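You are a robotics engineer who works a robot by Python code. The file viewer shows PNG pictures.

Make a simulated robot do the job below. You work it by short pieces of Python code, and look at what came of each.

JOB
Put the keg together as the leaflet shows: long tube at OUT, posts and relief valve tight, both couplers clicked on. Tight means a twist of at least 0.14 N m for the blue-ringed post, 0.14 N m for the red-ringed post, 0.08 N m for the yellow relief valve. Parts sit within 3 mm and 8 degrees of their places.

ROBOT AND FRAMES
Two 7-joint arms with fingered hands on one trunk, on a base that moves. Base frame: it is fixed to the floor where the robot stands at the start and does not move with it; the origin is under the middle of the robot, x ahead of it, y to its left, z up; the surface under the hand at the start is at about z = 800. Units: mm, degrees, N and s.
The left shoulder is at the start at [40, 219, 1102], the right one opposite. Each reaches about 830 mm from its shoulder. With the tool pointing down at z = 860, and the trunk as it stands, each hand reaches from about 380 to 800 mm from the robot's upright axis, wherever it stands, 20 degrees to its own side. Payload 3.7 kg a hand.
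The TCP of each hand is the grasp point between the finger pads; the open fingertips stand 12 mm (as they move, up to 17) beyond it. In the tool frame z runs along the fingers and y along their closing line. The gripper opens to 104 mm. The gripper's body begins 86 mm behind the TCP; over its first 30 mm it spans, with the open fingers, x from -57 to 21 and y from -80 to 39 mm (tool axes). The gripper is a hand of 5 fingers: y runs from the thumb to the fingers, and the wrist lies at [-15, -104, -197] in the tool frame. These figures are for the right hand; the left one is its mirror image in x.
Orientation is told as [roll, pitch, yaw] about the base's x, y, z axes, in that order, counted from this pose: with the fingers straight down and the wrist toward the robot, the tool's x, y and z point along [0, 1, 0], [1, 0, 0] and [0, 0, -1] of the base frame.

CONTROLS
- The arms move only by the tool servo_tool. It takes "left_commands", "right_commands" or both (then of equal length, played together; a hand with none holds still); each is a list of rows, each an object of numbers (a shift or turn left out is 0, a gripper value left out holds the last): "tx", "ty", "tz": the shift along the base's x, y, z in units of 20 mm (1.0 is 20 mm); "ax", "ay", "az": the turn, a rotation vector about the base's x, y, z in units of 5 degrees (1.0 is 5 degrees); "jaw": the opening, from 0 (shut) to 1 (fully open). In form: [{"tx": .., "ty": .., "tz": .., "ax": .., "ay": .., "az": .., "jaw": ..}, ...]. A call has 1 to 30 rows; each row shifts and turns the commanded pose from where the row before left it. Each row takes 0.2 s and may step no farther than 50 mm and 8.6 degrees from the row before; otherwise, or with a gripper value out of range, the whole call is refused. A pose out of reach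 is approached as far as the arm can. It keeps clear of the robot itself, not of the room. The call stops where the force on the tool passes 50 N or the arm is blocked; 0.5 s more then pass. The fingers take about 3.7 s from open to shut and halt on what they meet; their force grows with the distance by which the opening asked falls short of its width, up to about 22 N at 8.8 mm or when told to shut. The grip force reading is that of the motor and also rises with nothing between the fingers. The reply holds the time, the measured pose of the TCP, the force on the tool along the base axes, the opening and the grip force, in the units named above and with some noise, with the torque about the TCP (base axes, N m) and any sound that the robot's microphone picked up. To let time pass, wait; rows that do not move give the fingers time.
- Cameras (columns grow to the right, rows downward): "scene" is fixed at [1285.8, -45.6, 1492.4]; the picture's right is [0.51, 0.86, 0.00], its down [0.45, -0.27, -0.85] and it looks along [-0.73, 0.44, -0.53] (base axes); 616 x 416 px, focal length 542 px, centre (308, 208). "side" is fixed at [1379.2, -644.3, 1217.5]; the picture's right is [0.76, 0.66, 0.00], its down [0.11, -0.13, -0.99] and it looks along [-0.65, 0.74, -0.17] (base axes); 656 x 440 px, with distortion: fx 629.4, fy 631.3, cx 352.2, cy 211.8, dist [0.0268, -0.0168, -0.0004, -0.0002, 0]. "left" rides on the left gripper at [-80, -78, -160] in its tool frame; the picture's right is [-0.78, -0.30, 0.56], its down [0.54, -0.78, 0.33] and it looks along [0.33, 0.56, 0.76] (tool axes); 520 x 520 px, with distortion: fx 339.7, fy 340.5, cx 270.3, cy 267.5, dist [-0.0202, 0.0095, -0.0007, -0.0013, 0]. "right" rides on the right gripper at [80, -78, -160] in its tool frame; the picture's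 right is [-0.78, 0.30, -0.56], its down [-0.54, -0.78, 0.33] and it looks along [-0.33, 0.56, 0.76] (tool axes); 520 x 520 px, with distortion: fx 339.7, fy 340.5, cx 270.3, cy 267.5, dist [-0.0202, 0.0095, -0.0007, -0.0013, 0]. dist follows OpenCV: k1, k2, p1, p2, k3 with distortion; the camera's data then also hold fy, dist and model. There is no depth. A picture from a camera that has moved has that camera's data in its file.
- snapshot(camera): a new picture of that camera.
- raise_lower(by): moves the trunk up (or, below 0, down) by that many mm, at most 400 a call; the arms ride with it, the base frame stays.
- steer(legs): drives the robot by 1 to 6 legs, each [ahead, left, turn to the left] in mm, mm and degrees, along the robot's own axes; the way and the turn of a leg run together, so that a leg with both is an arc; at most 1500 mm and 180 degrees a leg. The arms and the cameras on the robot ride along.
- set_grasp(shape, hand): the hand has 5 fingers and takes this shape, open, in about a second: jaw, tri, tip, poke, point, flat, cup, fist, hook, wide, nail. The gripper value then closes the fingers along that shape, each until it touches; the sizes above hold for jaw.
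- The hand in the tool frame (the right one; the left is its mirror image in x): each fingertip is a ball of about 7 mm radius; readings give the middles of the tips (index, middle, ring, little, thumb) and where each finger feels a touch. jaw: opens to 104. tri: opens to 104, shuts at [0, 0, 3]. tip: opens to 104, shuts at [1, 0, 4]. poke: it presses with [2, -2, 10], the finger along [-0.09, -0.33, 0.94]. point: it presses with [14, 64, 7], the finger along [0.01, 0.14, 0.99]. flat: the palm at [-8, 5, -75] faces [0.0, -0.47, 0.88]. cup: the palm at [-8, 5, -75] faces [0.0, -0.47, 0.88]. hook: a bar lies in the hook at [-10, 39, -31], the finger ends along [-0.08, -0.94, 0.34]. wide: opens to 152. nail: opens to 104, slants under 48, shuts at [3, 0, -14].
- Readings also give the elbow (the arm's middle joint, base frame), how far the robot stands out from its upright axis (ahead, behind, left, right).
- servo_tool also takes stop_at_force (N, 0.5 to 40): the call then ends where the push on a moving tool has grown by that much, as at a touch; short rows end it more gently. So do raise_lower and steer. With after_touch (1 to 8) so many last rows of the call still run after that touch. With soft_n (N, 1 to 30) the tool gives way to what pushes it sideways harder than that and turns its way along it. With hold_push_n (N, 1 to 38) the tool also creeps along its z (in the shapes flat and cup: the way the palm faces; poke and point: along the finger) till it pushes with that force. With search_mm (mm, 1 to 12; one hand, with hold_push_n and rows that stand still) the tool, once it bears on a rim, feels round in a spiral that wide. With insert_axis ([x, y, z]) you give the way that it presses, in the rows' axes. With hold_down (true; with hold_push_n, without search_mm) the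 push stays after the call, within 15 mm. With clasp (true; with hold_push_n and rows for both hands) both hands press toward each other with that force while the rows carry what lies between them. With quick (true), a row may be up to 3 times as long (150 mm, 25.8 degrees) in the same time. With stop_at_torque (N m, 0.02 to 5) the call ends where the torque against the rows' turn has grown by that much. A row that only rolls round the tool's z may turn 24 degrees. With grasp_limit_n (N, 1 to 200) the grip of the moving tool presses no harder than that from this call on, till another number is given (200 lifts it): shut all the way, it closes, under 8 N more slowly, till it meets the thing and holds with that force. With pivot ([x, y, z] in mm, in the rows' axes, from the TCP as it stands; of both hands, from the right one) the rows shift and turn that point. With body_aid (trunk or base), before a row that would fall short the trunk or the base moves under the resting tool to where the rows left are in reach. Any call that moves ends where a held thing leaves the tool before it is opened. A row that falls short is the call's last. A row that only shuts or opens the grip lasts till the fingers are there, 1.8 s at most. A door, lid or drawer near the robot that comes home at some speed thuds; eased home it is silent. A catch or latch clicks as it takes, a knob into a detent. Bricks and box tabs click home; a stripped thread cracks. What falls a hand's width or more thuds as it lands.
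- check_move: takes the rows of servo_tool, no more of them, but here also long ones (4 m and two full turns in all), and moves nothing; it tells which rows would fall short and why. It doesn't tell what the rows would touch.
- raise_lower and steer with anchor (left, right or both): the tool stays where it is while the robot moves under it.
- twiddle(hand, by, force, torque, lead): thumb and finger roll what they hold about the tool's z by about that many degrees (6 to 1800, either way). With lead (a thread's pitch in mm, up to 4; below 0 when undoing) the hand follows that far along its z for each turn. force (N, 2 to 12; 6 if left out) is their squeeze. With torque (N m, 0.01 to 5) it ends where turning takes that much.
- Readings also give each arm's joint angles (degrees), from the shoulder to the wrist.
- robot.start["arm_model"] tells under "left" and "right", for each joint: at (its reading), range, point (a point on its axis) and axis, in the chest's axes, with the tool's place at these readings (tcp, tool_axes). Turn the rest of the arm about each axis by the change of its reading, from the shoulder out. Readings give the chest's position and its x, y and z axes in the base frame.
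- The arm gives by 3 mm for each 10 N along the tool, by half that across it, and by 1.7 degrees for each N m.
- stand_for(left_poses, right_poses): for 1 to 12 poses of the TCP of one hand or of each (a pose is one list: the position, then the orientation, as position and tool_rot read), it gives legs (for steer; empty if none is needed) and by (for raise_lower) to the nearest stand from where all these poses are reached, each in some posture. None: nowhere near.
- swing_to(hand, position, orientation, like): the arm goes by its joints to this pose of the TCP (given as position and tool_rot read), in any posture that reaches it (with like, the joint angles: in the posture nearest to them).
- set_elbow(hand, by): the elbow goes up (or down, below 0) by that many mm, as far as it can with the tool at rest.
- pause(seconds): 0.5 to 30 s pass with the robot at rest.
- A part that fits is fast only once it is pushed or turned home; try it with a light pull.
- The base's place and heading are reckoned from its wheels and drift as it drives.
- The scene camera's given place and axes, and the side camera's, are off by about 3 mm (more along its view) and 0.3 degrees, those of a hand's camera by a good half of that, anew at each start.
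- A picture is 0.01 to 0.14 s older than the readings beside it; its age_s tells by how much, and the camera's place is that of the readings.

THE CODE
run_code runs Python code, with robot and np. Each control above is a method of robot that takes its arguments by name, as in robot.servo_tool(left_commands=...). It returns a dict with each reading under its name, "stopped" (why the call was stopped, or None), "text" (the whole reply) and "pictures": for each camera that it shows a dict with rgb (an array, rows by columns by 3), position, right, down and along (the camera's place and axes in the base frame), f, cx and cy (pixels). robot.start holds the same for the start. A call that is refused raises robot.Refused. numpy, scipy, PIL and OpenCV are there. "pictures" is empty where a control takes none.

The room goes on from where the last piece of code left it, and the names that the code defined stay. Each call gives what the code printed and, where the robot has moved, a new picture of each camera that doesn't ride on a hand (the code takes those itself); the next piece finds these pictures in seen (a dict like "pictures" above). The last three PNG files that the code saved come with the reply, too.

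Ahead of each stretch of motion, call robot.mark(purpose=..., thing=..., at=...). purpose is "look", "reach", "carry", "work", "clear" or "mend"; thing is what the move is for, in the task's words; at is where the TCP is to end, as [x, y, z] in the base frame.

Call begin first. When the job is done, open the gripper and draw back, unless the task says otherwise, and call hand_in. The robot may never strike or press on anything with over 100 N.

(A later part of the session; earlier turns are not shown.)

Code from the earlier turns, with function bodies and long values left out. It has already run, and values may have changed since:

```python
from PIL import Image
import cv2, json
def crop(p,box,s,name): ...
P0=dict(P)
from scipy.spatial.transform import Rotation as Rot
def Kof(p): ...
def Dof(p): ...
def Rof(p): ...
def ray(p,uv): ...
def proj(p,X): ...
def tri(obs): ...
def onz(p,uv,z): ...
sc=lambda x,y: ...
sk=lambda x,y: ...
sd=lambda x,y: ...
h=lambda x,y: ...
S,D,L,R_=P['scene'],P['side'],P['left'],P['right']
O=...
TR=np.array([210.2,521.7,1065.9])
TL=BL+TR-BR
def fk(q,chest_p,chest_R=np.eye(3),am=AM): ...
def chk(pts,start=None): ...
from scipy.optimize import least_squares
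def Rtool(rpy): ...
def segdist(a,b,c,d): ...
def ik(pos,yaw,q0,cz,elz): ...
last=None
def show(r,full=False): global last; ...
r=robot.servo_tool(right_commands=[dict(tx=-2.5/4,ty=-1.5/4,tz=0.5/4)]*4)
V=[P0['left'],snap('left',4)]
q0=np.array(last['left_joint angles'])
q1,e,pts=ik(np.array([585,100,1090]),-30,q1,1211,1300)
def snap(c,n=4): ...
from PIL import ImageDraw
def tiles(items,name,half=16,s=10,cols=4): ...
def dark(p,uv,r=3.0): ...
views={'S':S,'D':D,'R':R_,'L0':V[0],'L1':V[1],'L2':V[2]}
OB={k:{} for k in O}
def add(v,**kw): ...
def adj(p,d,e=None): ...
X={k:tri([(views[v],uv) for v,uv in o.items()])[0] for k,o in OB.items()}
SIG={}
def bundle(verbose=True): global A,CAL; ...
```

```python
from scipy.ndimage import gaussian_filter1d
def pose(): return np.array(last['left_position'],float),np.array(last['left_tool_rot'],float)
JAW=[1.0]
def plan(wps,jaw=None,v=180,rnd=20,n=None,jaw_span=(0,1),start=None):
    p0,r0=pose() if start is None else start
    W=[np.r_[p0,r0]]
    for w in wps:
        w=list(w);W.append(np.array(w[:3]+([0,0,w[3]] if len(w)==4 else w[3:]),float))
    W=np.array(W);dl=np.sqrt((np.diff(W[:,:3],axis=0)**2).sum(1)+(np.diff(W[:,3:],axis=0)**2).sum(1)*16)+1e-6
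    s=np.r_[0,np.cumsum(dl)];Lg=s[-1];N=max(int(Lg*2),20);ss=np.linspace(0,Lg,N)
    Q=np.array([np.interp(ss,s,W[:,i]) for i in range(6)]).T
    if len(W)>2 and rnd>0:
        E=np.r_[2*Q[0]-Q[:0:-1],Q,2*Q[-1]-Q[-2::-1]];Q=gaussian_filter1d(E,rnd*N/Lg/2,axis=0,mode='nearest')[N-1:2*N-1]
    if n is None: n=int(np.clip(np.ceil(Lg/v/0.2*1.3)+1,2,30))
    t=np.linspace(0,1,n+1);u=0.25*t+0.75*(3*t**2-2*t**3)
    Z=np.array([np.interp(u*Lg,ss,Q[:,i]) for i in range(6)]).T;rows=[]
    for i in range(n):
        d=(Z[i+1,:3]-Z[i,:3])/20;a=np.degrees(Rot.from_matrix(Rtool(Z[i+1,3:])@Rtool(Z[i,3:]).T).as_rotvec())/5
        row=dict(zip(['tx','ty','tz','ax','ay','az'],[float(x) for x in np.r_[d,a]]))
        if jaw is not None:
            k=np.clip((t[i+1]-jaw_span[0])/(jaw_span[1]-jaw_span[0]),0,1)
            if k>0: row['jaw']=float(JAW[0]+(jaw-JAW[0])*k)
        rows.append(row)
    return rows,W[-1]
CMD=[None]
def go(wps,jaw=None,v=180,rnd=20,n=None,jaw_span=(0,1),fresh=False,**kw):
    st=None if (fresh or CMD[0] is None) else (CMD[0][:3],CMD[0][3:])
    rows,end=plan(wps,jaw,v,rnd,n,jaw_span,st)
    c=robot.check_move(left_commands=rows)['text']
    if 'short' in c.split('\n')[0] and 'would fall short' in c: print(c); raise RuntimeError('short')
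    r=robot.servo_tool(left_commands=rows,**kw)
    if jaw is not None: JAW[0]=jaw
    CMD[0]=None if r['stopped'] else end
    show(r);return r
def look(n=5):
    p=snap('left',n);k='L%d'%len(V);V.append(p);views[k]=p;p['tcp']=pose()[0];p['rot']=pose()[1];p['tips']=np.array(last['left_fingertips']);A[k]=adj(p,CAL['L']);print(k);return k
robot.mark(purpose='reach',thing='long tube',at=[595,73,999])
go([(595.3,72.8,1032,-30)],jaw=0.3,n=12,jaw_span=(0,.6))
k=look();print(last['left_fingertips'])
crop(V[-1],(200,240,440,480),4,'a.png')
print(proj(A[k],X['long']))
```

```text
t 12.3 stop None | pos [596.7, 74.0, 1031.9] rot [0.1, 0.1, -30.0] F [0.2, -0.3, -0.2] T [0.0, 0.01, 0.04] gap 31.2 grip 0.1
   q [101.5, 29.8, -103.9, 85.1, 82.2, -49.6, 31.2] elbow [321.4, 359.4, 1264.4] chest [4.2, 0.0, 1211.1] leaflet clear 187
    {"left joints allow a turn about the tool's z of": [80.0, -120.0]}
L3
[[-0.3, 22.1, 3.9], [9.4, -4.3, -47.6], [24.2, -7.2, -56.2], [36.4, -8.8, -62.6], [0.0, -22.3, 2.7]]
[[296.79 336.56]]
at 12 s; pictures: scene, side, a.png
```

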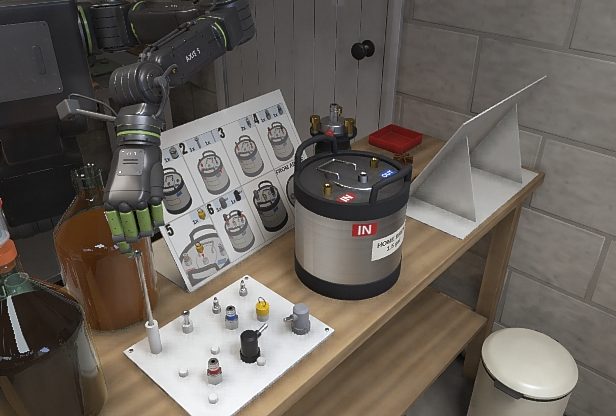

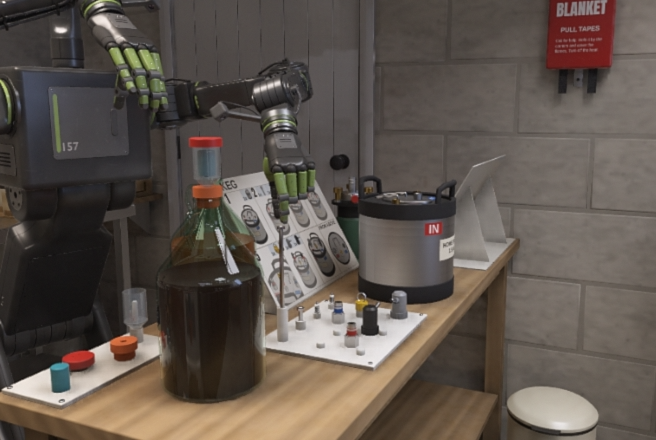

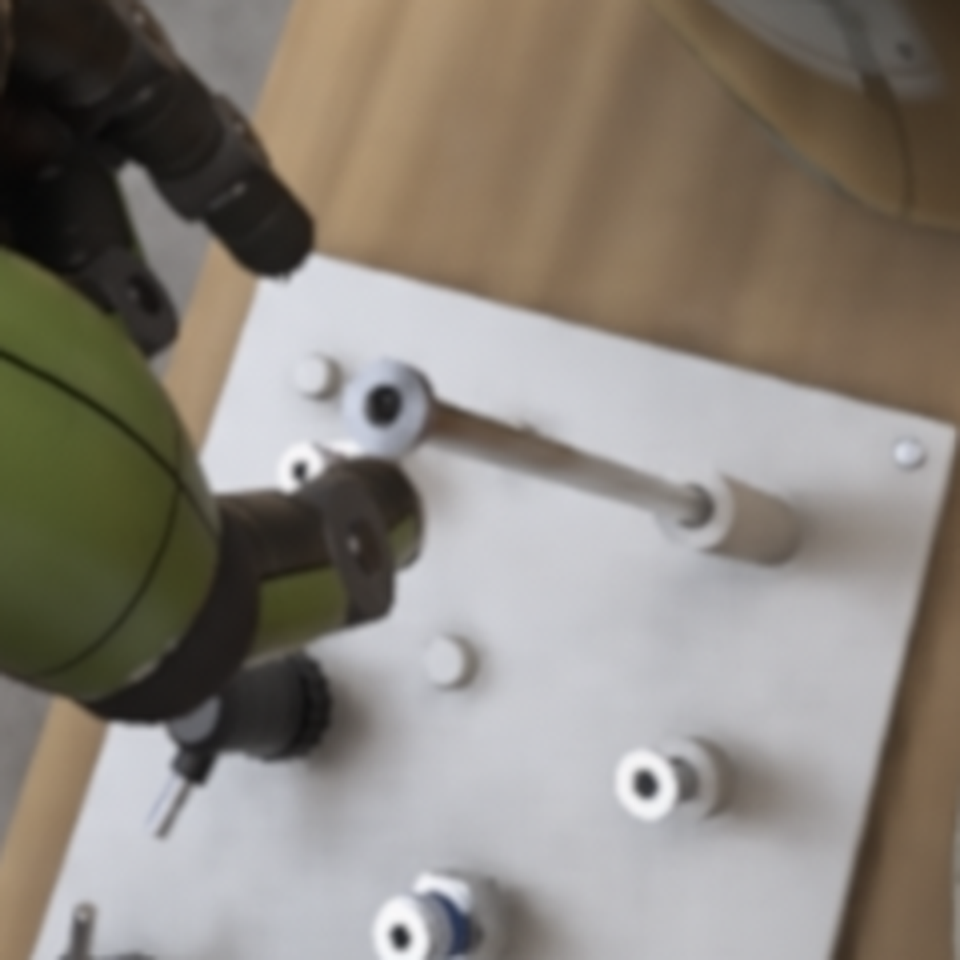

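```python
def over(p,box,s,name,pts=(),balls=(),circs=(),gam=1.0):
    rgb=(255*(p['rgb']/255.)**gam).astype(np.uint8)
    im=Image.fromarray(rgb).crop(box);im=im.resize((im.width*s,im.height*s),Image.BICUBIC);d=ImageDraw.Draw(im)
    tf=lambda uv:(np.array(uv)-box[:2])*s
    for x in pts:
        u=tf(proj(p,x)[0]);d.line([u[0]-6,u[1],u[0]+6,u[1]],fill=(0,255,0));d.line([u[0],u[1]-6,u[0],u[1]+6],fill=(0,255,0))
    th=np.linspace(0,2*np.pi,48)[:,None]
    for x,r in balls:
        w=x-p['position'];w/=np.linalg.norm(w);a=np.cross(w,[0,0,1]);a/=np.linalg.norm(a);b=np.cross(w,a)
        for u in tf(proj(p,x+r*(np.cos(th)*a+np.sin(th)*b))): d.ellipse([u[0]-1,u[1]-1,u[0]+1,u[1]+1],fill=(255,0,255))
    for x,r in circs:
        for u in tf(proj(p,np.array(x)+r*(np.cos(th)*[1,0,0]+np.sin(th)*[0,1,0]))): d.ellipse([u[0]-1,u[1]-1,u[0]+1,u[1]+1],fill=(0,255,255))
    if name: im.save(name)
    return im
c4=lambda x,y:(200+x/4,240+y/4)
add('L3',long=dark(V[3],c4(383,405),6),short=dark(V[3],c4(646,784),4),red=dark(V[3],c4(301,470),3),blue=dark(V[3],c4(401,936),3),scr4=c4(908,453))
SIG[('grey','L2')]=2
bundle(['long','short','red','blue'])
def tcp_of(p):
    Rc=Rof(p);Rt=Rc@RC.T
    return p['position']-Rt@PC,Rt
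RCs=[Rtool([0,0,y]).T@Rof(v) for v,y in zip(V,[0,0,-30,-30])]
rd=[([358.5,338.8,1150.1],[-.1,.1,.1]),([358.3,338.5,1261.4],[-.1,.1,.1]),([584.5,99.7,1089.2],[-.3,-.1,-30]),([596.7,74,1031.9],[.1,.1,-30])]
for v,(p,r) in zip(V,rd): print(Rtool(r).T@(v['position']-p), np.round(Rtool(r).T@Rof(v),4).ravel().tolist())
RC=np.mean([Rtool(r).T@Rof(v) for v,(p,r) in zip(V,rd)],axis=0);PC=np.mean([Rtool(r).T@(v['position']-p) for v,(p,r) in zip(V,rd)],axis=0)
t,Rt=tcp_of(V[3]);print(t)
over(A['L3'],(230,270,350,410),8,'a.png',pts=[t,X['long']],balls=[(t+Rt@V[3]['tips'][i],7) for i in (0,4)],circs=[(X['long'],7.5)],gam=.6)
```

```text
{'S': array([ 0.38, -0.24,  2.9 ,  0.11,  0.1 ,  0.07]), 'D': array([ 0.62,  0.61, -4.13, -0.05,  0.03,  0.05]), 'R': array([ 0.78, -0.33, -0.89,  0.19,  0.  , -0.01]), 'L': array([ 1.01, -0.38,  0.36, -0.09,  0.02,  0.03])}
long [ 594.94   73.86 1011.2 ] +- [1.33 0.95 1.63] {'S': 0.3, 'D': 0.3, 'L0': 0.1, 'R': 0.1, 'L2': 0.5, 'L1': 0.2, 'L3': 0.3}
short [575.89 136.36 848.17] +- [1.4  1.08 1.96] {'S': 0.4, 'D': 0.3, 'L0': 0.1, 'L2': 0.1, 'L1': 0.2, 'L3': 0.2}
blue [605.83 207.52 847.67] +- [1.49 1.19 1.95] {'S': 0.2, 'D': 0.1, 'L0': 0.1, 'L1': 0.3, 'L3': 0.1}
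red [702.59 134.57 847.76] +- [1.58 1.14 1.86] {'S': 0.2, 'D': 0.1, 'L0': 0.3, 'R': 0.5, 'L2': 0.1, 'L1': 0.3, 'L3': 0.4}
[ -80.85  -77.92 -162.32] [-0.7762, 0.5344, 0.3342, -0.2962, -0.7773, 0.5551, 0.5565, 0.3319, 0.7618]
[ -81.05  -78.02 -161.72] [-0.7769, 0.5346, 0.3325, -0.2962, -0.7765, 0.5563, 0.5555, 0.3337, 0.7616]
[ -80.58  -75.62 -161.41] [-0.7759, 0.5354, 0.3339, -0.2957, -0.776, 0.5573, 0.5574, 0.3335, 0.7603]
[ -80.22  -77.71 -160.9 ] [-0.7755, 0.5361, 0.3335, -0.2971, -0.7759, 0.5564, 0.5572, 0.3325, 0.761]
[ 596.64   74.59 1031.25]
at 12 s; pictures: a.png
```

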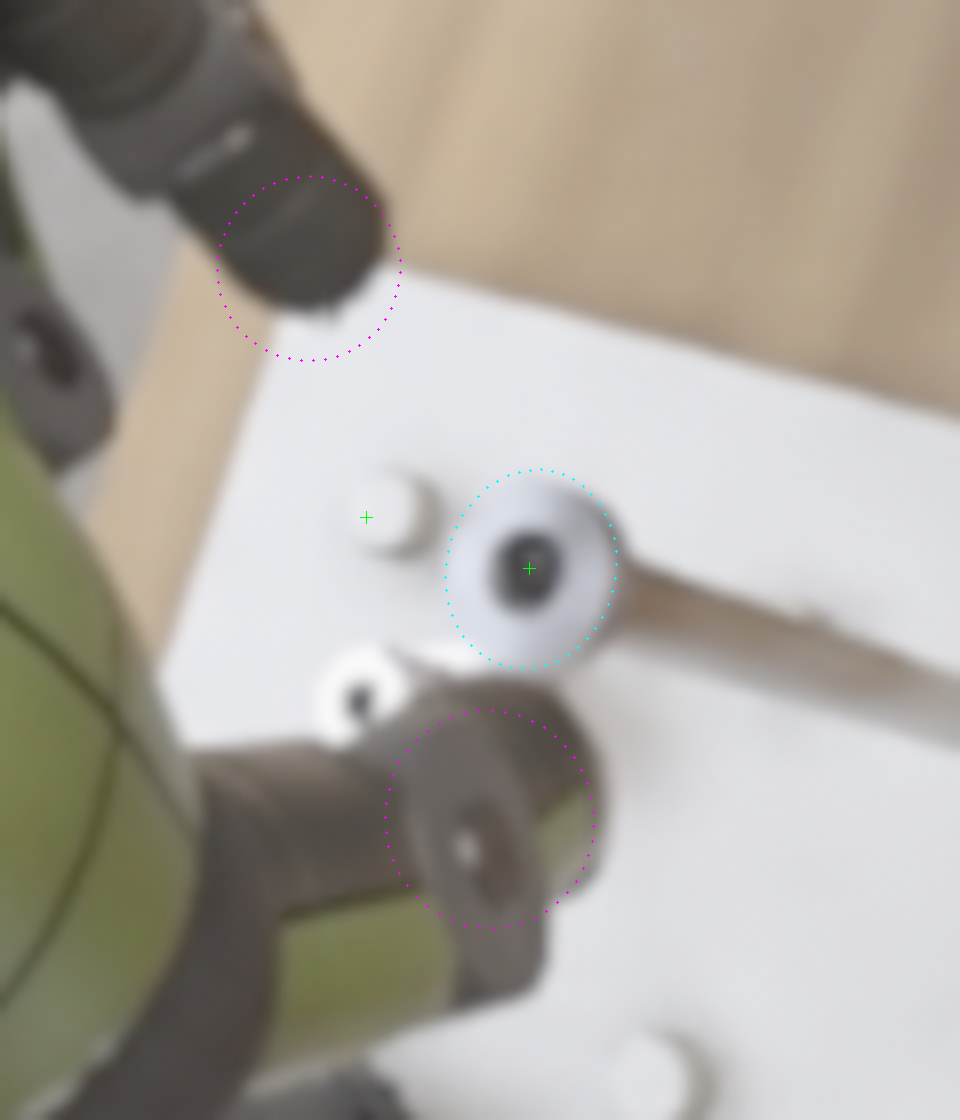

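```python
PC=np.array([-80.4,-77.9,-161.0])
def rel(d,**kw):
    c=CMD[0] if CMD[0] is not None else np.r_[pose()]
    return go([list(c[:3]+np.array(d))+list(c[3:])],**kw)
t,_=tcp_of(V[3]);print(t)
CMD[0]=np.r_[596.7,74.2,1031.8,0,0,-30]
robot.mark(purpose='reach',thing='long tube',at=[595,73.7,1002])
go([(595.2,73.6,1002,-30)],n=4)
r=robot.servo_tool(left_commands=[dict(jaw=0.0)],grasp_limit_n=15);JAW[0]=0;show(r,True)
k=look()
def near(k,name='a.png',box=(210,250,400,430),s=5,**kw): over(A[k],box,s,name,gam=.7,**kw)
near(k)
crop(snap('side'),(240,170,330,350),6,'b.png')
```

```text
[ 597.01   74.06 1031.84]
t 13.5 stop None | pos [593.0, 72.5, 1004.1] rot [0.2, 0.1, -30.0] F [-0.2, -0.1, 0.6] T [0.0, -0.01, -0.03] gap 31.2 grip 0.0
   q [99.7, 29.5, -106.5, 85.7, 79.2, -46.3, 33.7] elbow [322.9, 359.9, 1257.4] chest [4.2, -0.2, 1211.4] leaflet clear 180
    {"left joints allow a turn about the tool's z of": [80.0, -120.0]}
time_s: 15.4
left_position: [593.5, 71.2, 1002.6]
left_tool_rot: [0.1, 0.1, -30.1]
left_ft_force: [-2.8, -1.5, -0.5]
left_mean force: [-0.52, -0.4, 0.0]
left_ft_torque: [0.01, 0.03, 0.01]
left_finger_gap: 3.4
left_grasp_force: 0.1
left_shape: tip
left_fingertips: [[-2.3, 0.8, 1.4], [8.7, -3.8, -52.1], [25.1, -6.2, -60.2], [36.0, -7.7, -65.9], [-0.3, -5.2, 1.2]]
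left_joint angles: [99.6, 29.5, -106.5, 85.8, 79.2, -46.3, 33.8]
left_elbow: [321.4, 357.2, 1257.4]
right_position: [468.5, -106.8, 1217.5]
right_tool_rot: [-0.1, 0.1, 0.0]
right_ft_force: [0.5, 1.4, 0.4]
right_mean force: [0.13, 0.05, 0.01]
right_ft_torque: [-0.02, 0.02, -0.01]
right_finger_gap: 103.6
right_grasp_force: 0.1
right_shape: jaw
right_fingertips: [[6.3, 58.0, 2.8], [-10.6, 58.3, 3.9], [-28.2, 58.8, 0.4], [-43.7, 56.9, -19.9], [-0.2, -59.0, 2.0]]
right_joint angles: [108.7, 34.8, -72.8, 107.8, -102.5, 100.6, -110.5]
right_elbow: [294.7, -385.0, 1304.4]
left joints allow a turn about the tool's z of: [80.0, -120.0]
trunk travel left (down, up): [-450.0, 22.0]
robot x, y, heading: [-3.5, 1.0, 0.1]
stands out: [645.0, 306.0, 432.0, 455.0]
chest position: [3.6, -0.2, 1210.8]
chest axes: [[1.0, -0.0001, -0.0026], [0.0001, 1.0, 0.0005], [0.0026, -0.0005, 1.0]]
L4
at 15 s; pictures: scene, side, a.png, b.png
```

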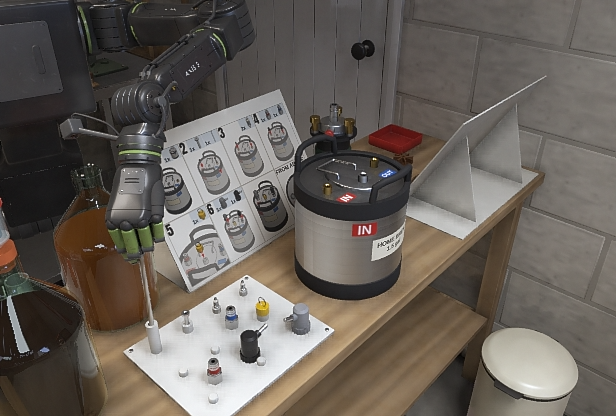

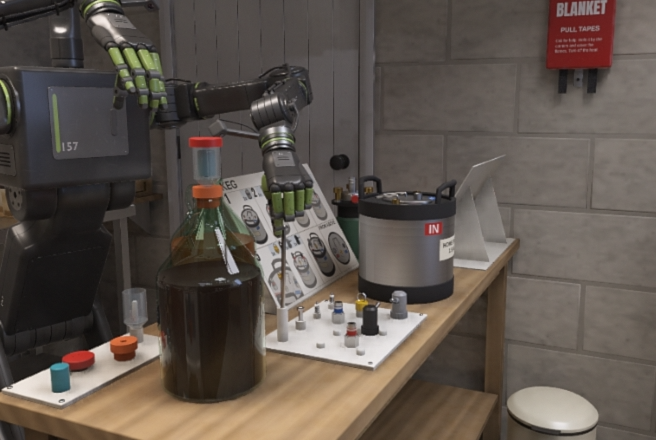

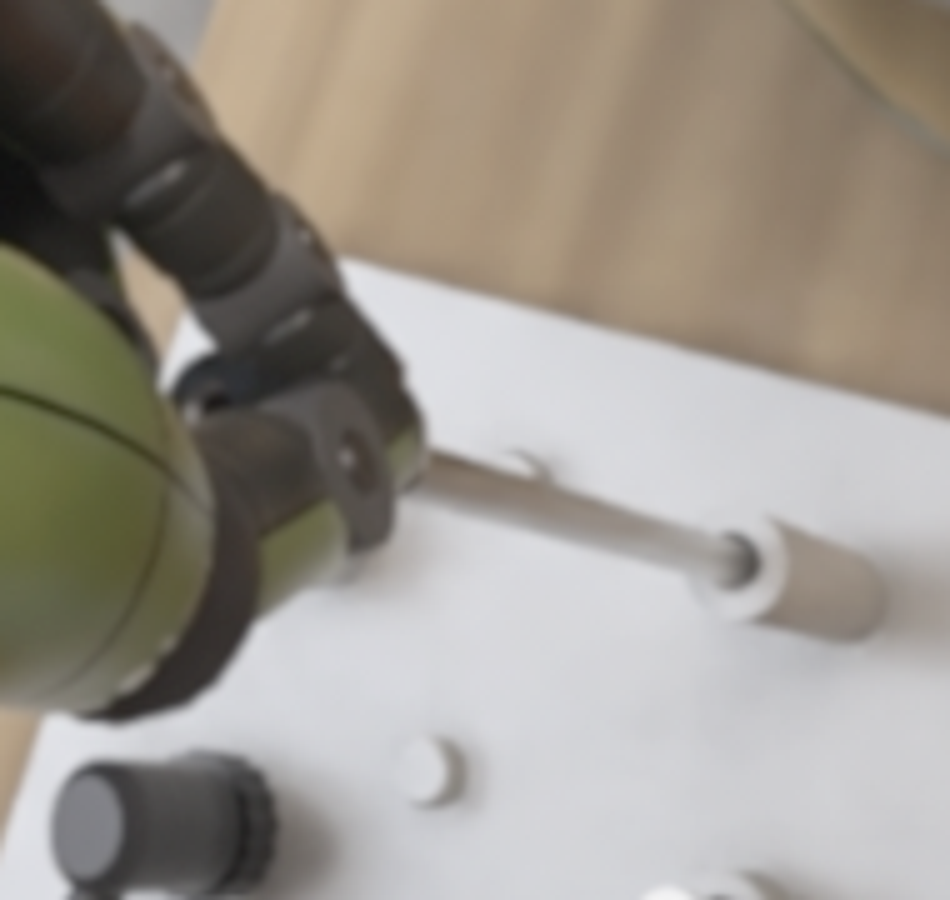

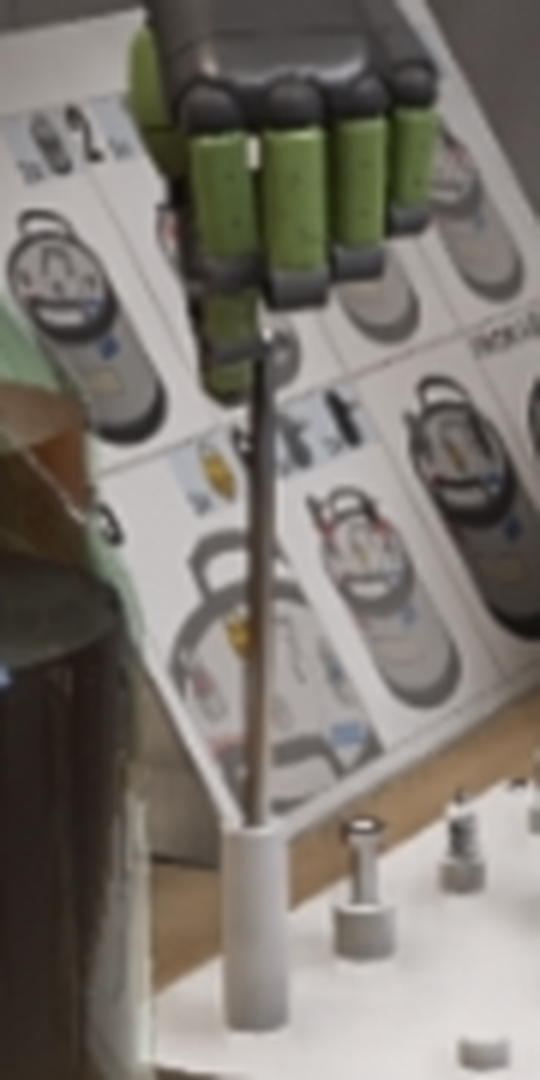

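```python
print(tcp_of(V[4])[0])
robot.mark(purpose='mend',thing='long tube',at=[595,74,1002])
r=robot.servo_tool(left_commands=[dict(jaw=0.24)]);JAW[0]=.24;show(r);print(last['left_fingertips'])
k=look();print(tcp_of(V[-1])[0])
near(k,pts=[X['long']])
crop(snap('side'),(240,170,330,350),6,'b.png')
```

```text
[ 593.39   70.61 1002.66]
t 16.2 stop None | pos [593.9, 73.1, 1003.2] rot [0.2, 0.1, -30.0] F [0.6, 0.6, -0.1] T [-0.02, 0.01, 0.0] gap 23.7 grip 0.0
   q [99.7, 29.5, -106.5, 85.7, 79.2, -46.3, 33.7] elbow [324.7, 362.2, 1254.0] chest [4.4, 0.1, 1212.6] leaflet clear 181
    {'left_mean force': [-0.45, -0.17, -0.19], 'right_mean force': [-0.25, -0.14, 0.15], "left joints allow a turn about the tool's z of": [80.0, -120.0]}
[[-0.7, 20.5, 4.3], [8.8, -3.4, -47.5], [24.7, -7.3, -55.3], [35.7, -8.2, -61.9], [0.1, -21.2, 2.8]]
L5
[ 595.91   73.13 1002.82]
at 16 s; pictures: scene, side, a.png, b.png
```

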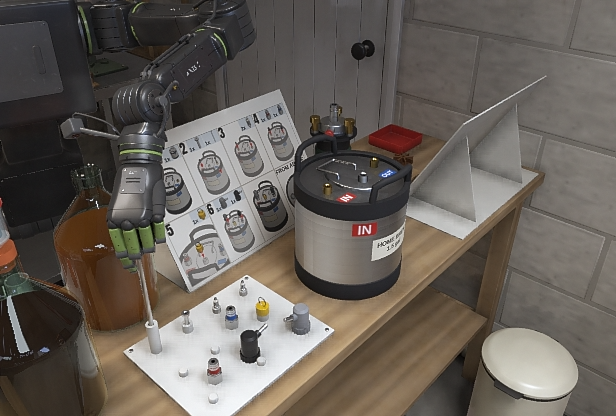

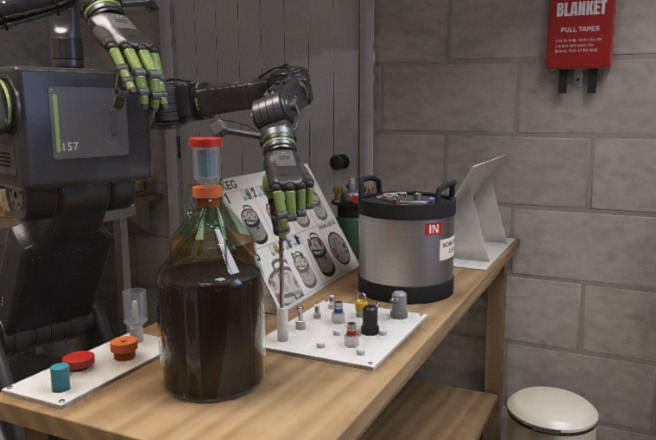

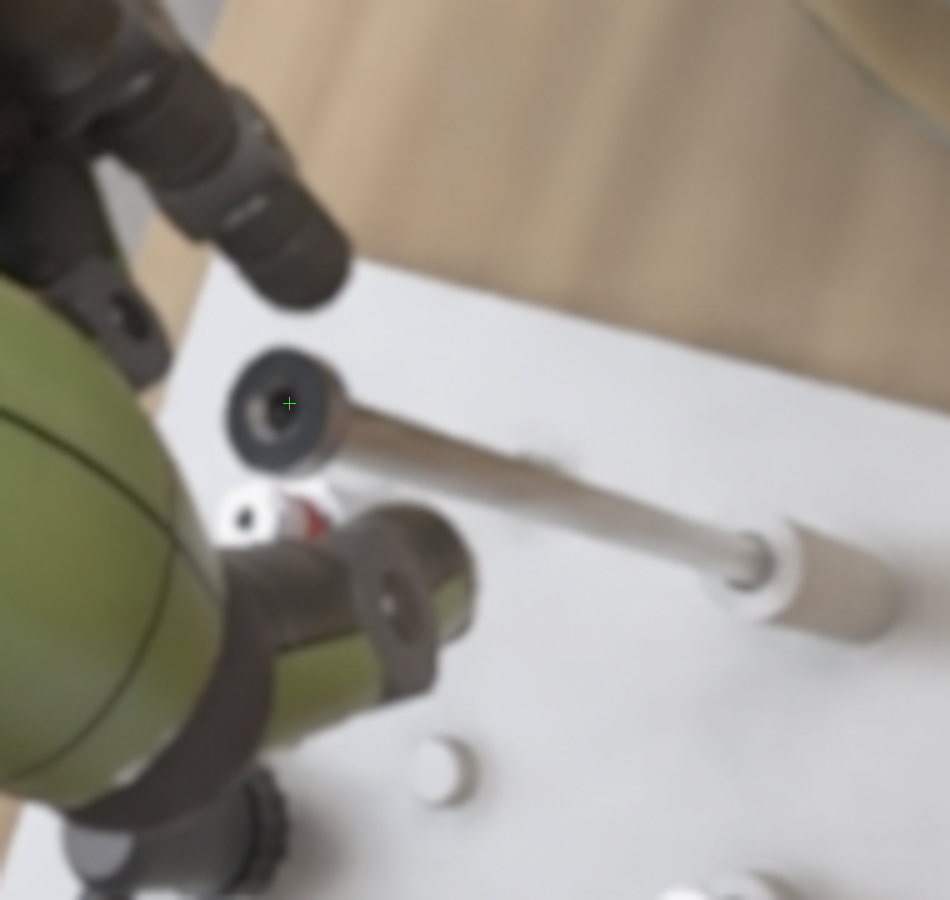

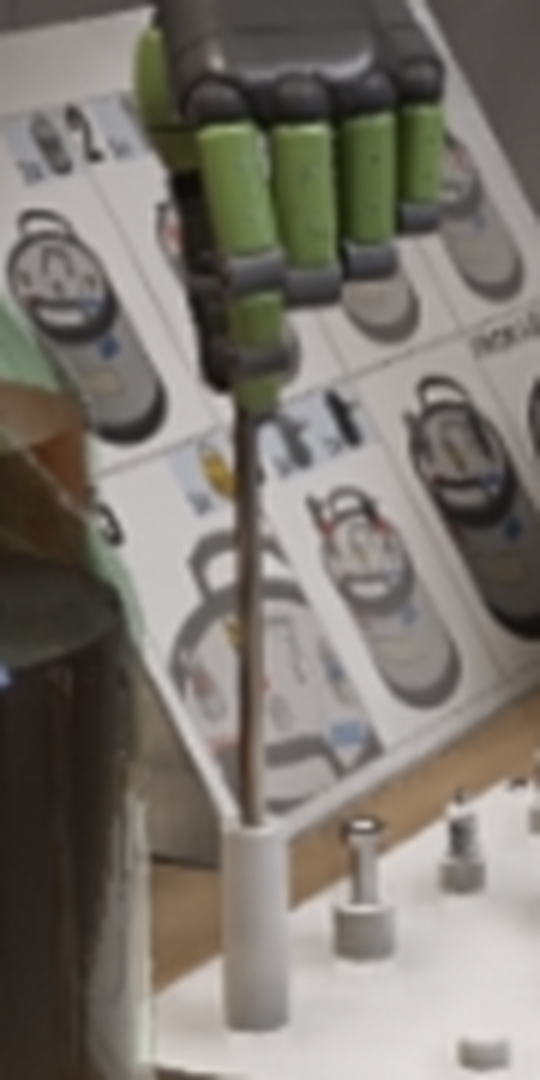

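```python
for i in range(12):
    r=robot.pause(seconds=0.5);p=robot.snapshot(camera='left')['pictures']['left']
    print(r['time_s'],r['left_position'],r['left_tool_rot'],tcp_of(p)[0],r['right_position'],r['chest axes'][2],dark(p,proj(adj(p,CAL['L']),X['short'])[0],4)-proj(adj(p,CAL['L']),X['short'])[0])
last=r
```

```text
16.9 [593.9, 73.1, 1003.1] [0.2, 0.1, -30.0] [ 595.89   73.01 1002.71] [468.2, -106.1, 1215.6] [0.0031, -0.0001, 1.0] [-1.17  0.44]
17.4 [593.9, 73.1, 1003.0] [0.2, 0.1, -30.0] [ 595.89   73.01 1002.71] [468.2, -106.1, 1215.6] [0.0031, -0.0001, 1.0] [-1.29  0.44]
17.9 [593.9, 73.1, 1003.1] [0.2, 0.1, -30.0] [ 595.89   73.01 1002.71] [468.2, -106.1, 1215.6] [0.0031, -0.0001, 1.0] [-1.16  0.57]
18.4 [593.9, 73.1, 1003.0] [0.2, 0.1, -30.0] [ 595.89   73.01 1002.71] [468.2, -106.1, 1215.6] [0.0031, -0.0001, 1.0] [-1.18  0.55]
18.9 [593.9, 73.1, 1003.1] [0.2, 0.1, -30.0] [ 595.89   73.01 1002.71] [468.2, -106.1, 1215.6] [0.0031, -0.0001, 1.0] [-1.17  0.52]
19.4 [593.9, 73.1, 1003.1] [0.2, 0.1, -30.0] [ 595.89   73.01 1002.71] [468.2, -106.1, 1215.5] [0.0031, -0.0001, 1.0] [-1.19  0.44]
19.9 [593.9, 73.1, 1003.0] [0.2, 0.1, -30.0] [ 595.89   73.01 1002.71] [468.2, -106.1, 1215.6] [0.0031, -0.0001, 1.0] [-1.18  0.44]
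20.4 [593.9, 73.1, 1003.0] [0.2, 0.1, -30.0] [ 595.89   73.01 1002.71] [468.2, -106.1, 1215.6] [0.0031, -0.0001, 1.0] [-1.17  0.51]
20.9 [593.9, 73.1, 1003.0] [0.2, 0.1, -30.0] [ 595.89   73.01 1002.71] [468.2, -106.1, 1215.6] [0.0031, -0.0001, 1.0] [-1.17  0.46]
21.5 [593.9, 73.1, 1003.1] [0.2, 0.1, -30.0] [ 595.89   73.01 1002.71] [468.2, -106.1, 1215.6] [0.0031, -0.0001, 1.0] [-1.16  0.52]
22.0 [593.9, 73.1, 1003.0] [0.2, 0.1, -30.0] [ 595.89   73.01 1002.71] [468.2, -106.1, 1215.6] [0.0031, -0.0001, 1.0] [-1.17  0.45]
22.5 [593.9, 73.1, 1003.0] [0.2, 0.1, -30.0] [ 595.89   73.01 1002.71] [468.2, -106.1, 1215.6] [0.0031, -0.0001, 1.0] [-1.17  0.45]
at 22 s; pictures: scene, side
```

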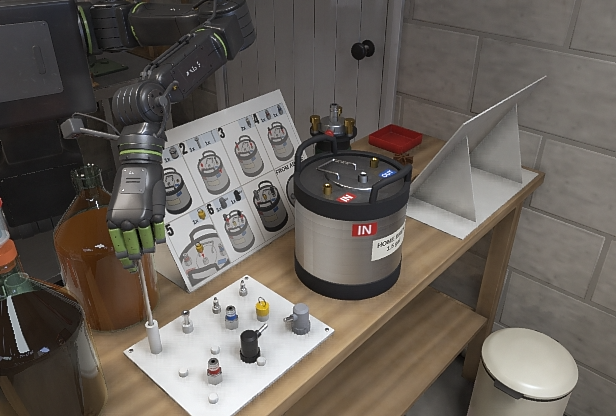

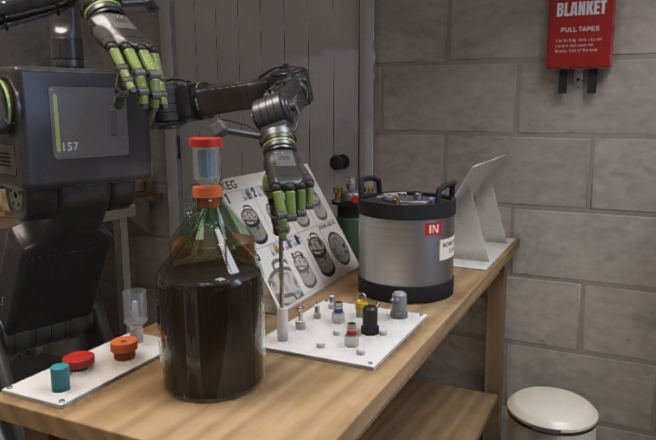

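```python
c5=lambda x,y:(210+x/5,250+y/5)
robot.mark(purpose='mend',thing='long tube',at=[595,74,1002])
rel([0,0,28],n=4)
show(robot.set_grasp(shape='tri',hand='left'));print(last['left_fingertips'])
r=robot.servo_tool(left_commands=[dict(jaw=0.24)]*2);JAW[0]=.24;show(r);print(last['left_fingertips'])
k=look();print(tcp_of(V[-1])[0],CMD)
near(k,pts=[X['long']])
crop(snap('side'),(240,170,330,350),6,'b.png')
```

```text
t 23.5 stop None | pos [594.2, 73.2, 1031.3] rot [0.1, 0.1, -30.0] F [0.7, 0.1, 0.5] T [0.0, 0.01, 0.0] gap 24.1 grip 0.0
   q [101.8, 29.8, -104.6, 85.7, 81.9, -49.2, 32.0] elbow [321.3, 360.8, 1264.7] chest [4.4, 0.1, 1212.6] leaflet clear 189
    {"left joints allow a turn about the tool's z of": [80.0, -120.0]}
t 24.4 stop None | pos [594.3, 73.2, 1030.9] rot [0.1, 0.1, -30.0] F [0.1, -0.3, -0.2] T [-0.05, 0.0, 0.04] gap 95.0 grip 0.0
   q [101.8, 29.7, -104.6, 85.6, 81.9, -49.2, 32.0] elbow [321.3, 360.8, 1264.7] chest [4.5, 0.1, 1212.6] leaflet clear 189
[[-8.0, 57.9, 3.1], [8.9, 52.2, 3.5], [24.7, -7.3, -55.3], [35.7, -8.2, -61.9], [0.4, -58.1, 2.0]]
t 26.6 stop None | pos [594.2, 73.3, 1030.9] rot [0.1, 0.1, -30.0] F [0.5, 0.8, 0.0] T [0.03, -0.02, -0.01] gap 23.8 grip 0.0
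   q [101.8, 29.7, -104.6, 85.6, 81.9, -49.2, 32.0] elbow [321.3, 360.8, 1264.7] chest [4.4, 0.1, 1212.6] leaflet clear 189
    {'left_mean force': [0.03, -0.11, -0.03], 'right_mean force': [-0.11, 0.26, -0.07], "left joints allow a turn about the tool's z of": [80.0, -120.0]}
[[-9.2, 18.7, 5.2], [9.1, 19.3, 4.3], [24.2, -7.5, -54.7], [35.7, -8.2, -61.9], [-0.1, -20.4, 2.5]]
L6
[ 594.53   71.64 1030.5 ] [array([ 595.2,   73.6, 1030. ,    0. ,    0. ,  -30. ])]
at 27 s; pictures: scene, side, a.png, b.png
```

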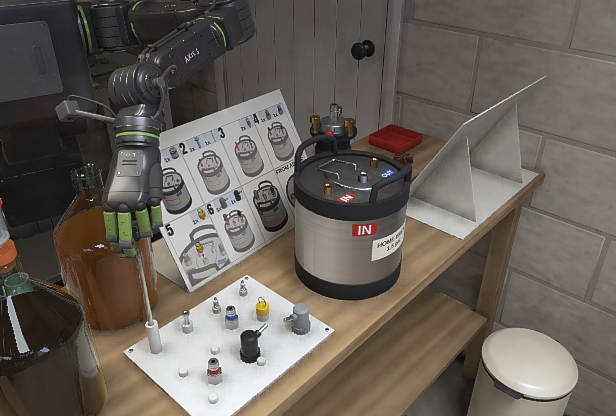

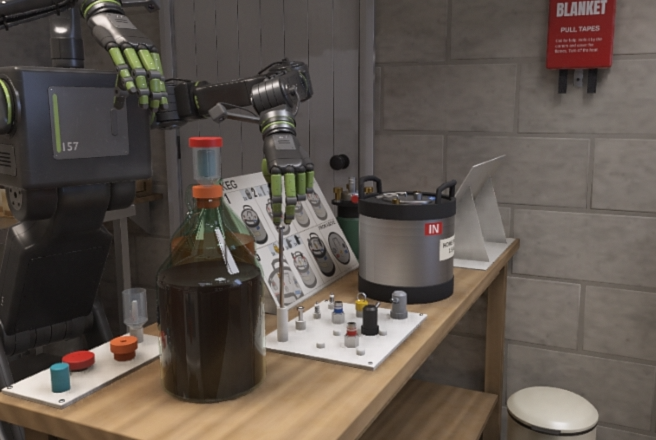

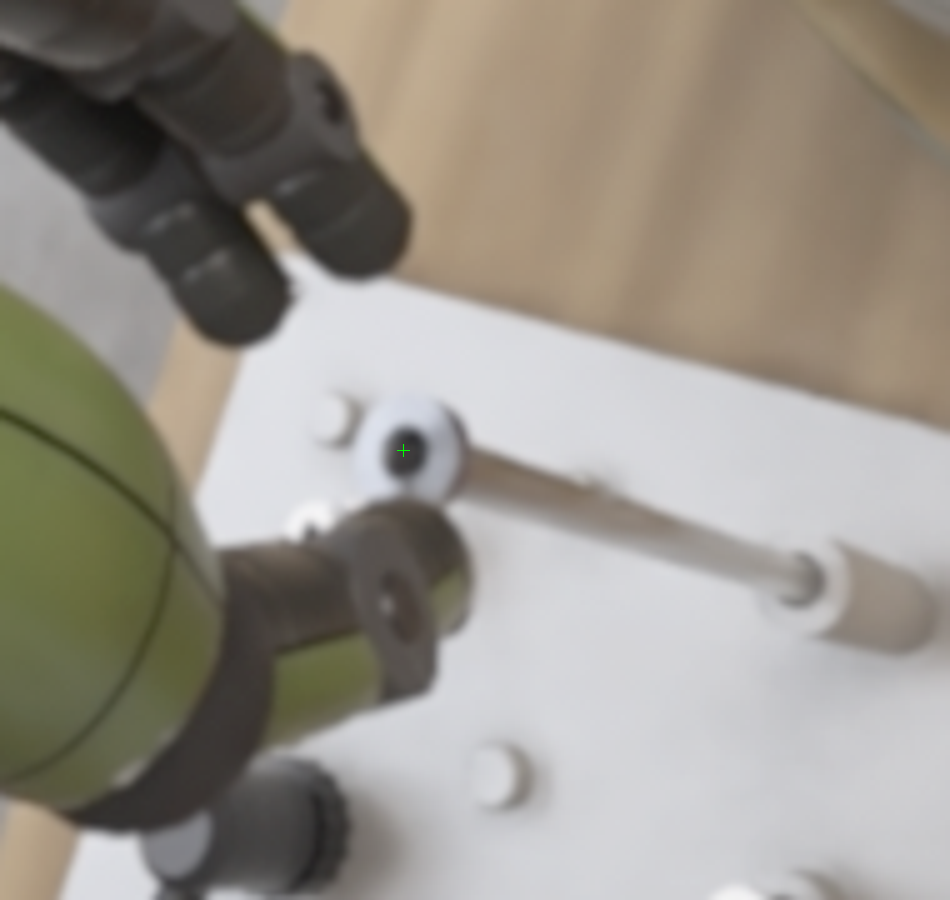

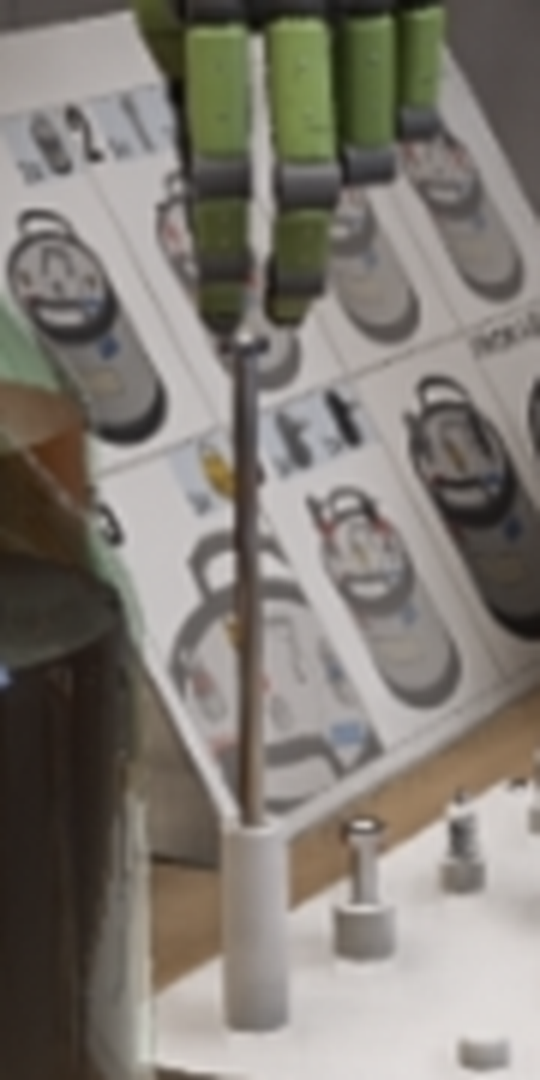

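```python
def grip(j,lim=None,n=1,**kw):
    if lim: kw['grasp_limit_n']=lim
    r=robot.servo_tool(left_commands=[dict(jaw=j)]*n,**kw);JAW[0]=j;show(r);print('   tips',[last['left_fingertips'][i] for i in (0,1,4)]);return r
def show(r,full=False):
    global last; last=r
    if full: print(r['text']); return
    pts,_=fk(r['left_joint angles'],np.array(r['chest position']),np.array(r['chest axes']).T)
    print('t',r['time_s'],'stop',r['stopped'],'| pos',r['left_position'],'rot',r['left_tool_rot'],'F',r['left_ft_force'],'T',r['left_ft_torque'],'gap',r['left_finger_gap'],'grip',r['left_grasp_force'])
    print('   q',r['left_joint angles'],'elbow z',r['left_elbow'][2],'chest z',r['chest position'][2],'leaflet clear',round(min(segdist(pts[3],pts[5],TL,TR),segdist(pts[1],pts[3],TL,TR))))
    ex={k:v for k,v in r.items() if k not in robot.start and not k.startswith('right') and 'joints allow' not in k}
    if ex: print('   ',ex)
robot.mark(purpose='reach',thing='long tube',at=[595.5,74.5,1002])
rel([1.2,1.9,-27.5],n=5)
grip(0.0,9,n=2)
k=look();print(tcp_of(V[-1])[0],CMD)
near(k,pts=[X['long']])
crop(snap('side'),(240,170,330,350),6,'b.png')
```

```text
t 28.0 stop None | pos [595.3, 73.3, 1002.7] rot [0.1, 0.2, -30.0] F [-0.2, -0.1, 0.6] T [0.01, 0.0, 0.06] gap 23.6 grip 0.0
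   q [98.9, 29.8, -105.4, 85.5, 79.0, -47.0, 33.1] elbow z 1252.9 chest z 1212.6 leaflet clear 179
t 29.5 stop None | pos [595.4, 73.5, 1002.5] rot [0.2, 0.1, -30.0] F [0.6, 0.2, -0.3] T [0.04, -0.02, -0.03] gap 0.0 grip 8.5
   q [98.9, 29.8, -105.4, 85.5, 78.9, -47.0, 33.1] elbow z 1252.9 chest z 1212.5 leaflet clear 178
    {'left_mean force': [0.23, 0.17, 0.24], 'left_touch': [[-5.0, 3.1, -6.3], [4.9, 3.0, 3.8], None, None, [1.2, -3.8, 0.8]]}
   tips [[-8.8, 1.0, 4.0], [8.7, 5.8, 4.4], [-1.9, -7.3, 2.7]]
L7
[ 596.51   74.2  1003.59] [array([ 596.4,   75.5, 1002.5,    0. ,    0. ,  -30. ])]
at 30 s; pictures: scene, side, a.png, b.png
```

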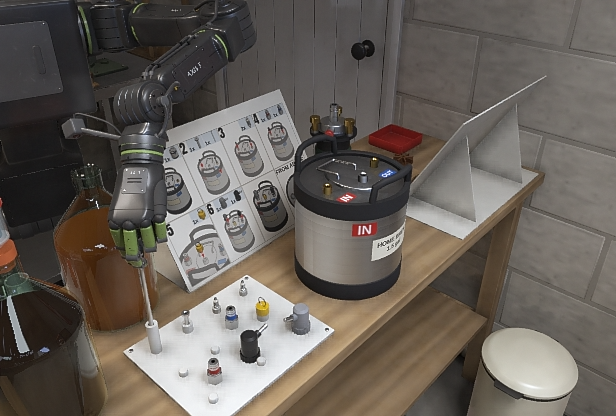

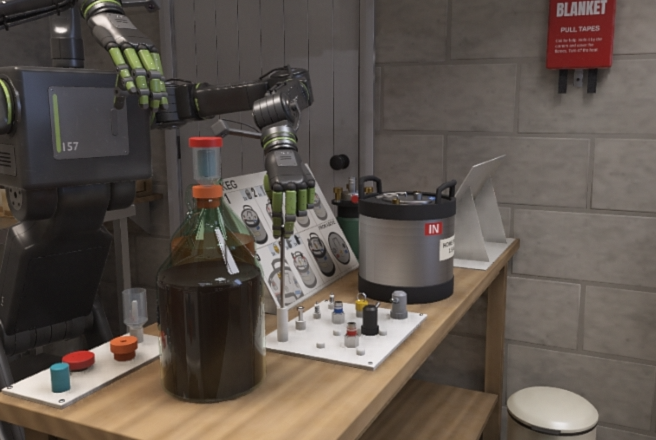

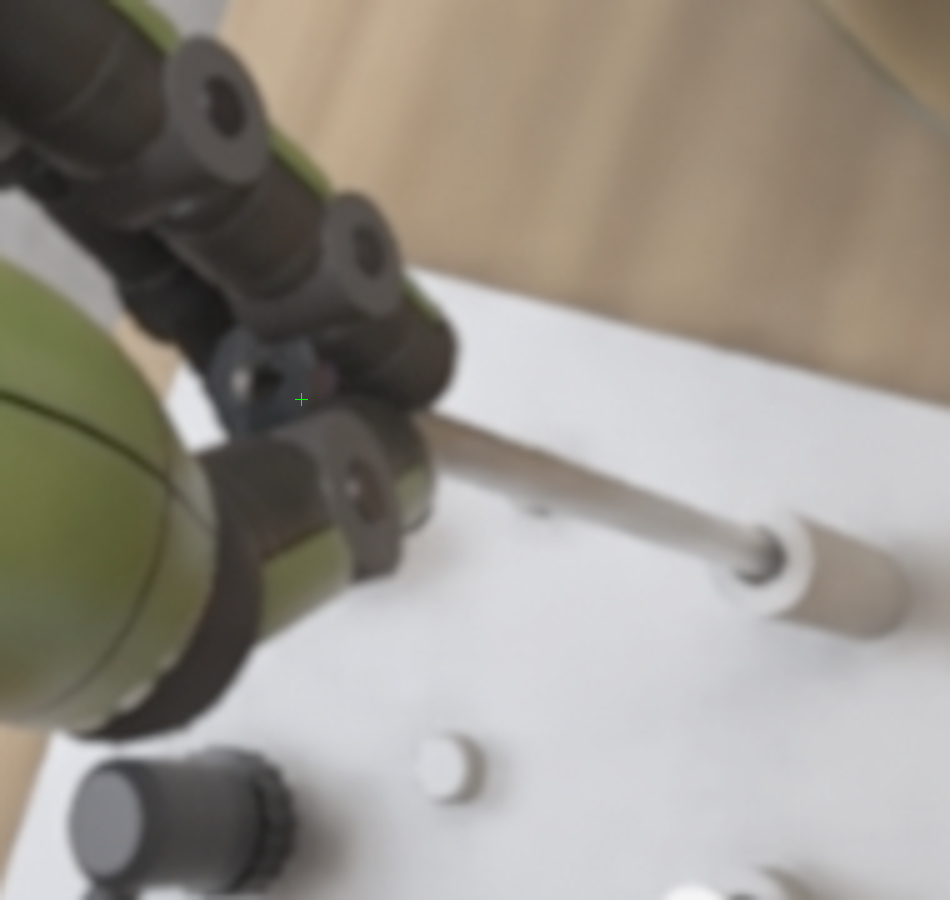

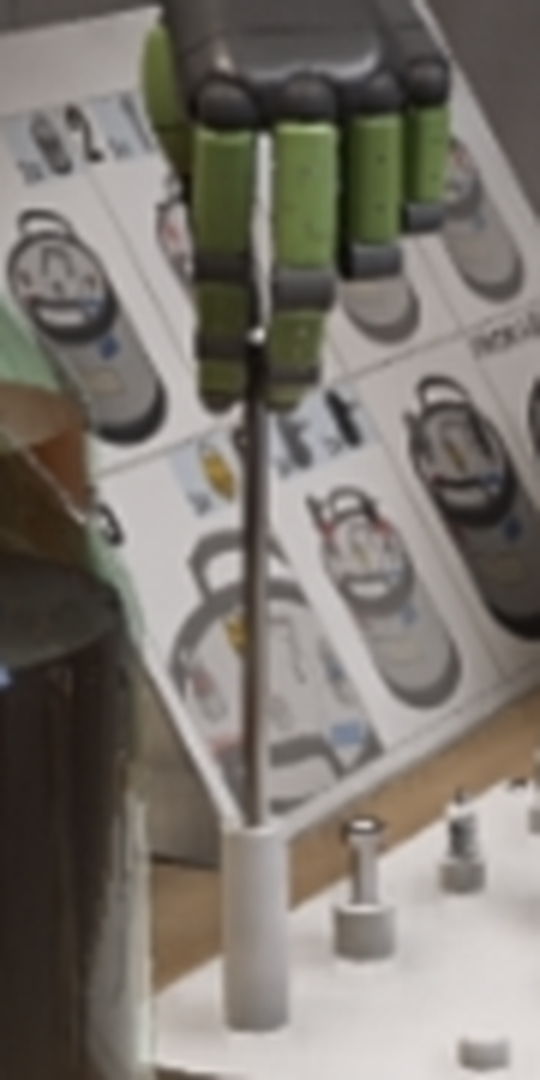

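```python
robot.mark(purpose='carry',thing='long tube',at=[540,555,1035])
rel([0,0,85],v=60)
k=look();print(tcp_of(V[-1])[0],CMD)
near(k,box=(210,250,430,430))
sD=snap('side');sS=snap('scene')
crop(sD,(240,150,330,350),6,'b.png');crop(sS,(100,170,190,360),6,'c.png')
```

```text
t 32.0 stop None | pos [596.3, 73.5, 1089.6] rot [0.1, 0.1, -30.0] F [-0.1, -0.2, -1.1] T [0.03, -0.04, -0.02] gap 0.0 grip 9.1
   q [106.2, 29.7, -100.8, 83.7, 87.7, -55.2, 27.8] elbow z 1286.8 chest z 1212.9 leaflet clear 205
    {'left_touch': [[-2.5, 4.2, -12.5], [5.0, 8.5, -3.2], None, None, None]}
L8
[ 597.63   73.31 1089.29] [array([ 596.4,   75.5, 1087.5,    0. ,    0. ,  -30. ])]
at 32 s; pictures: scene, side, a.png, b.png, c.png
```

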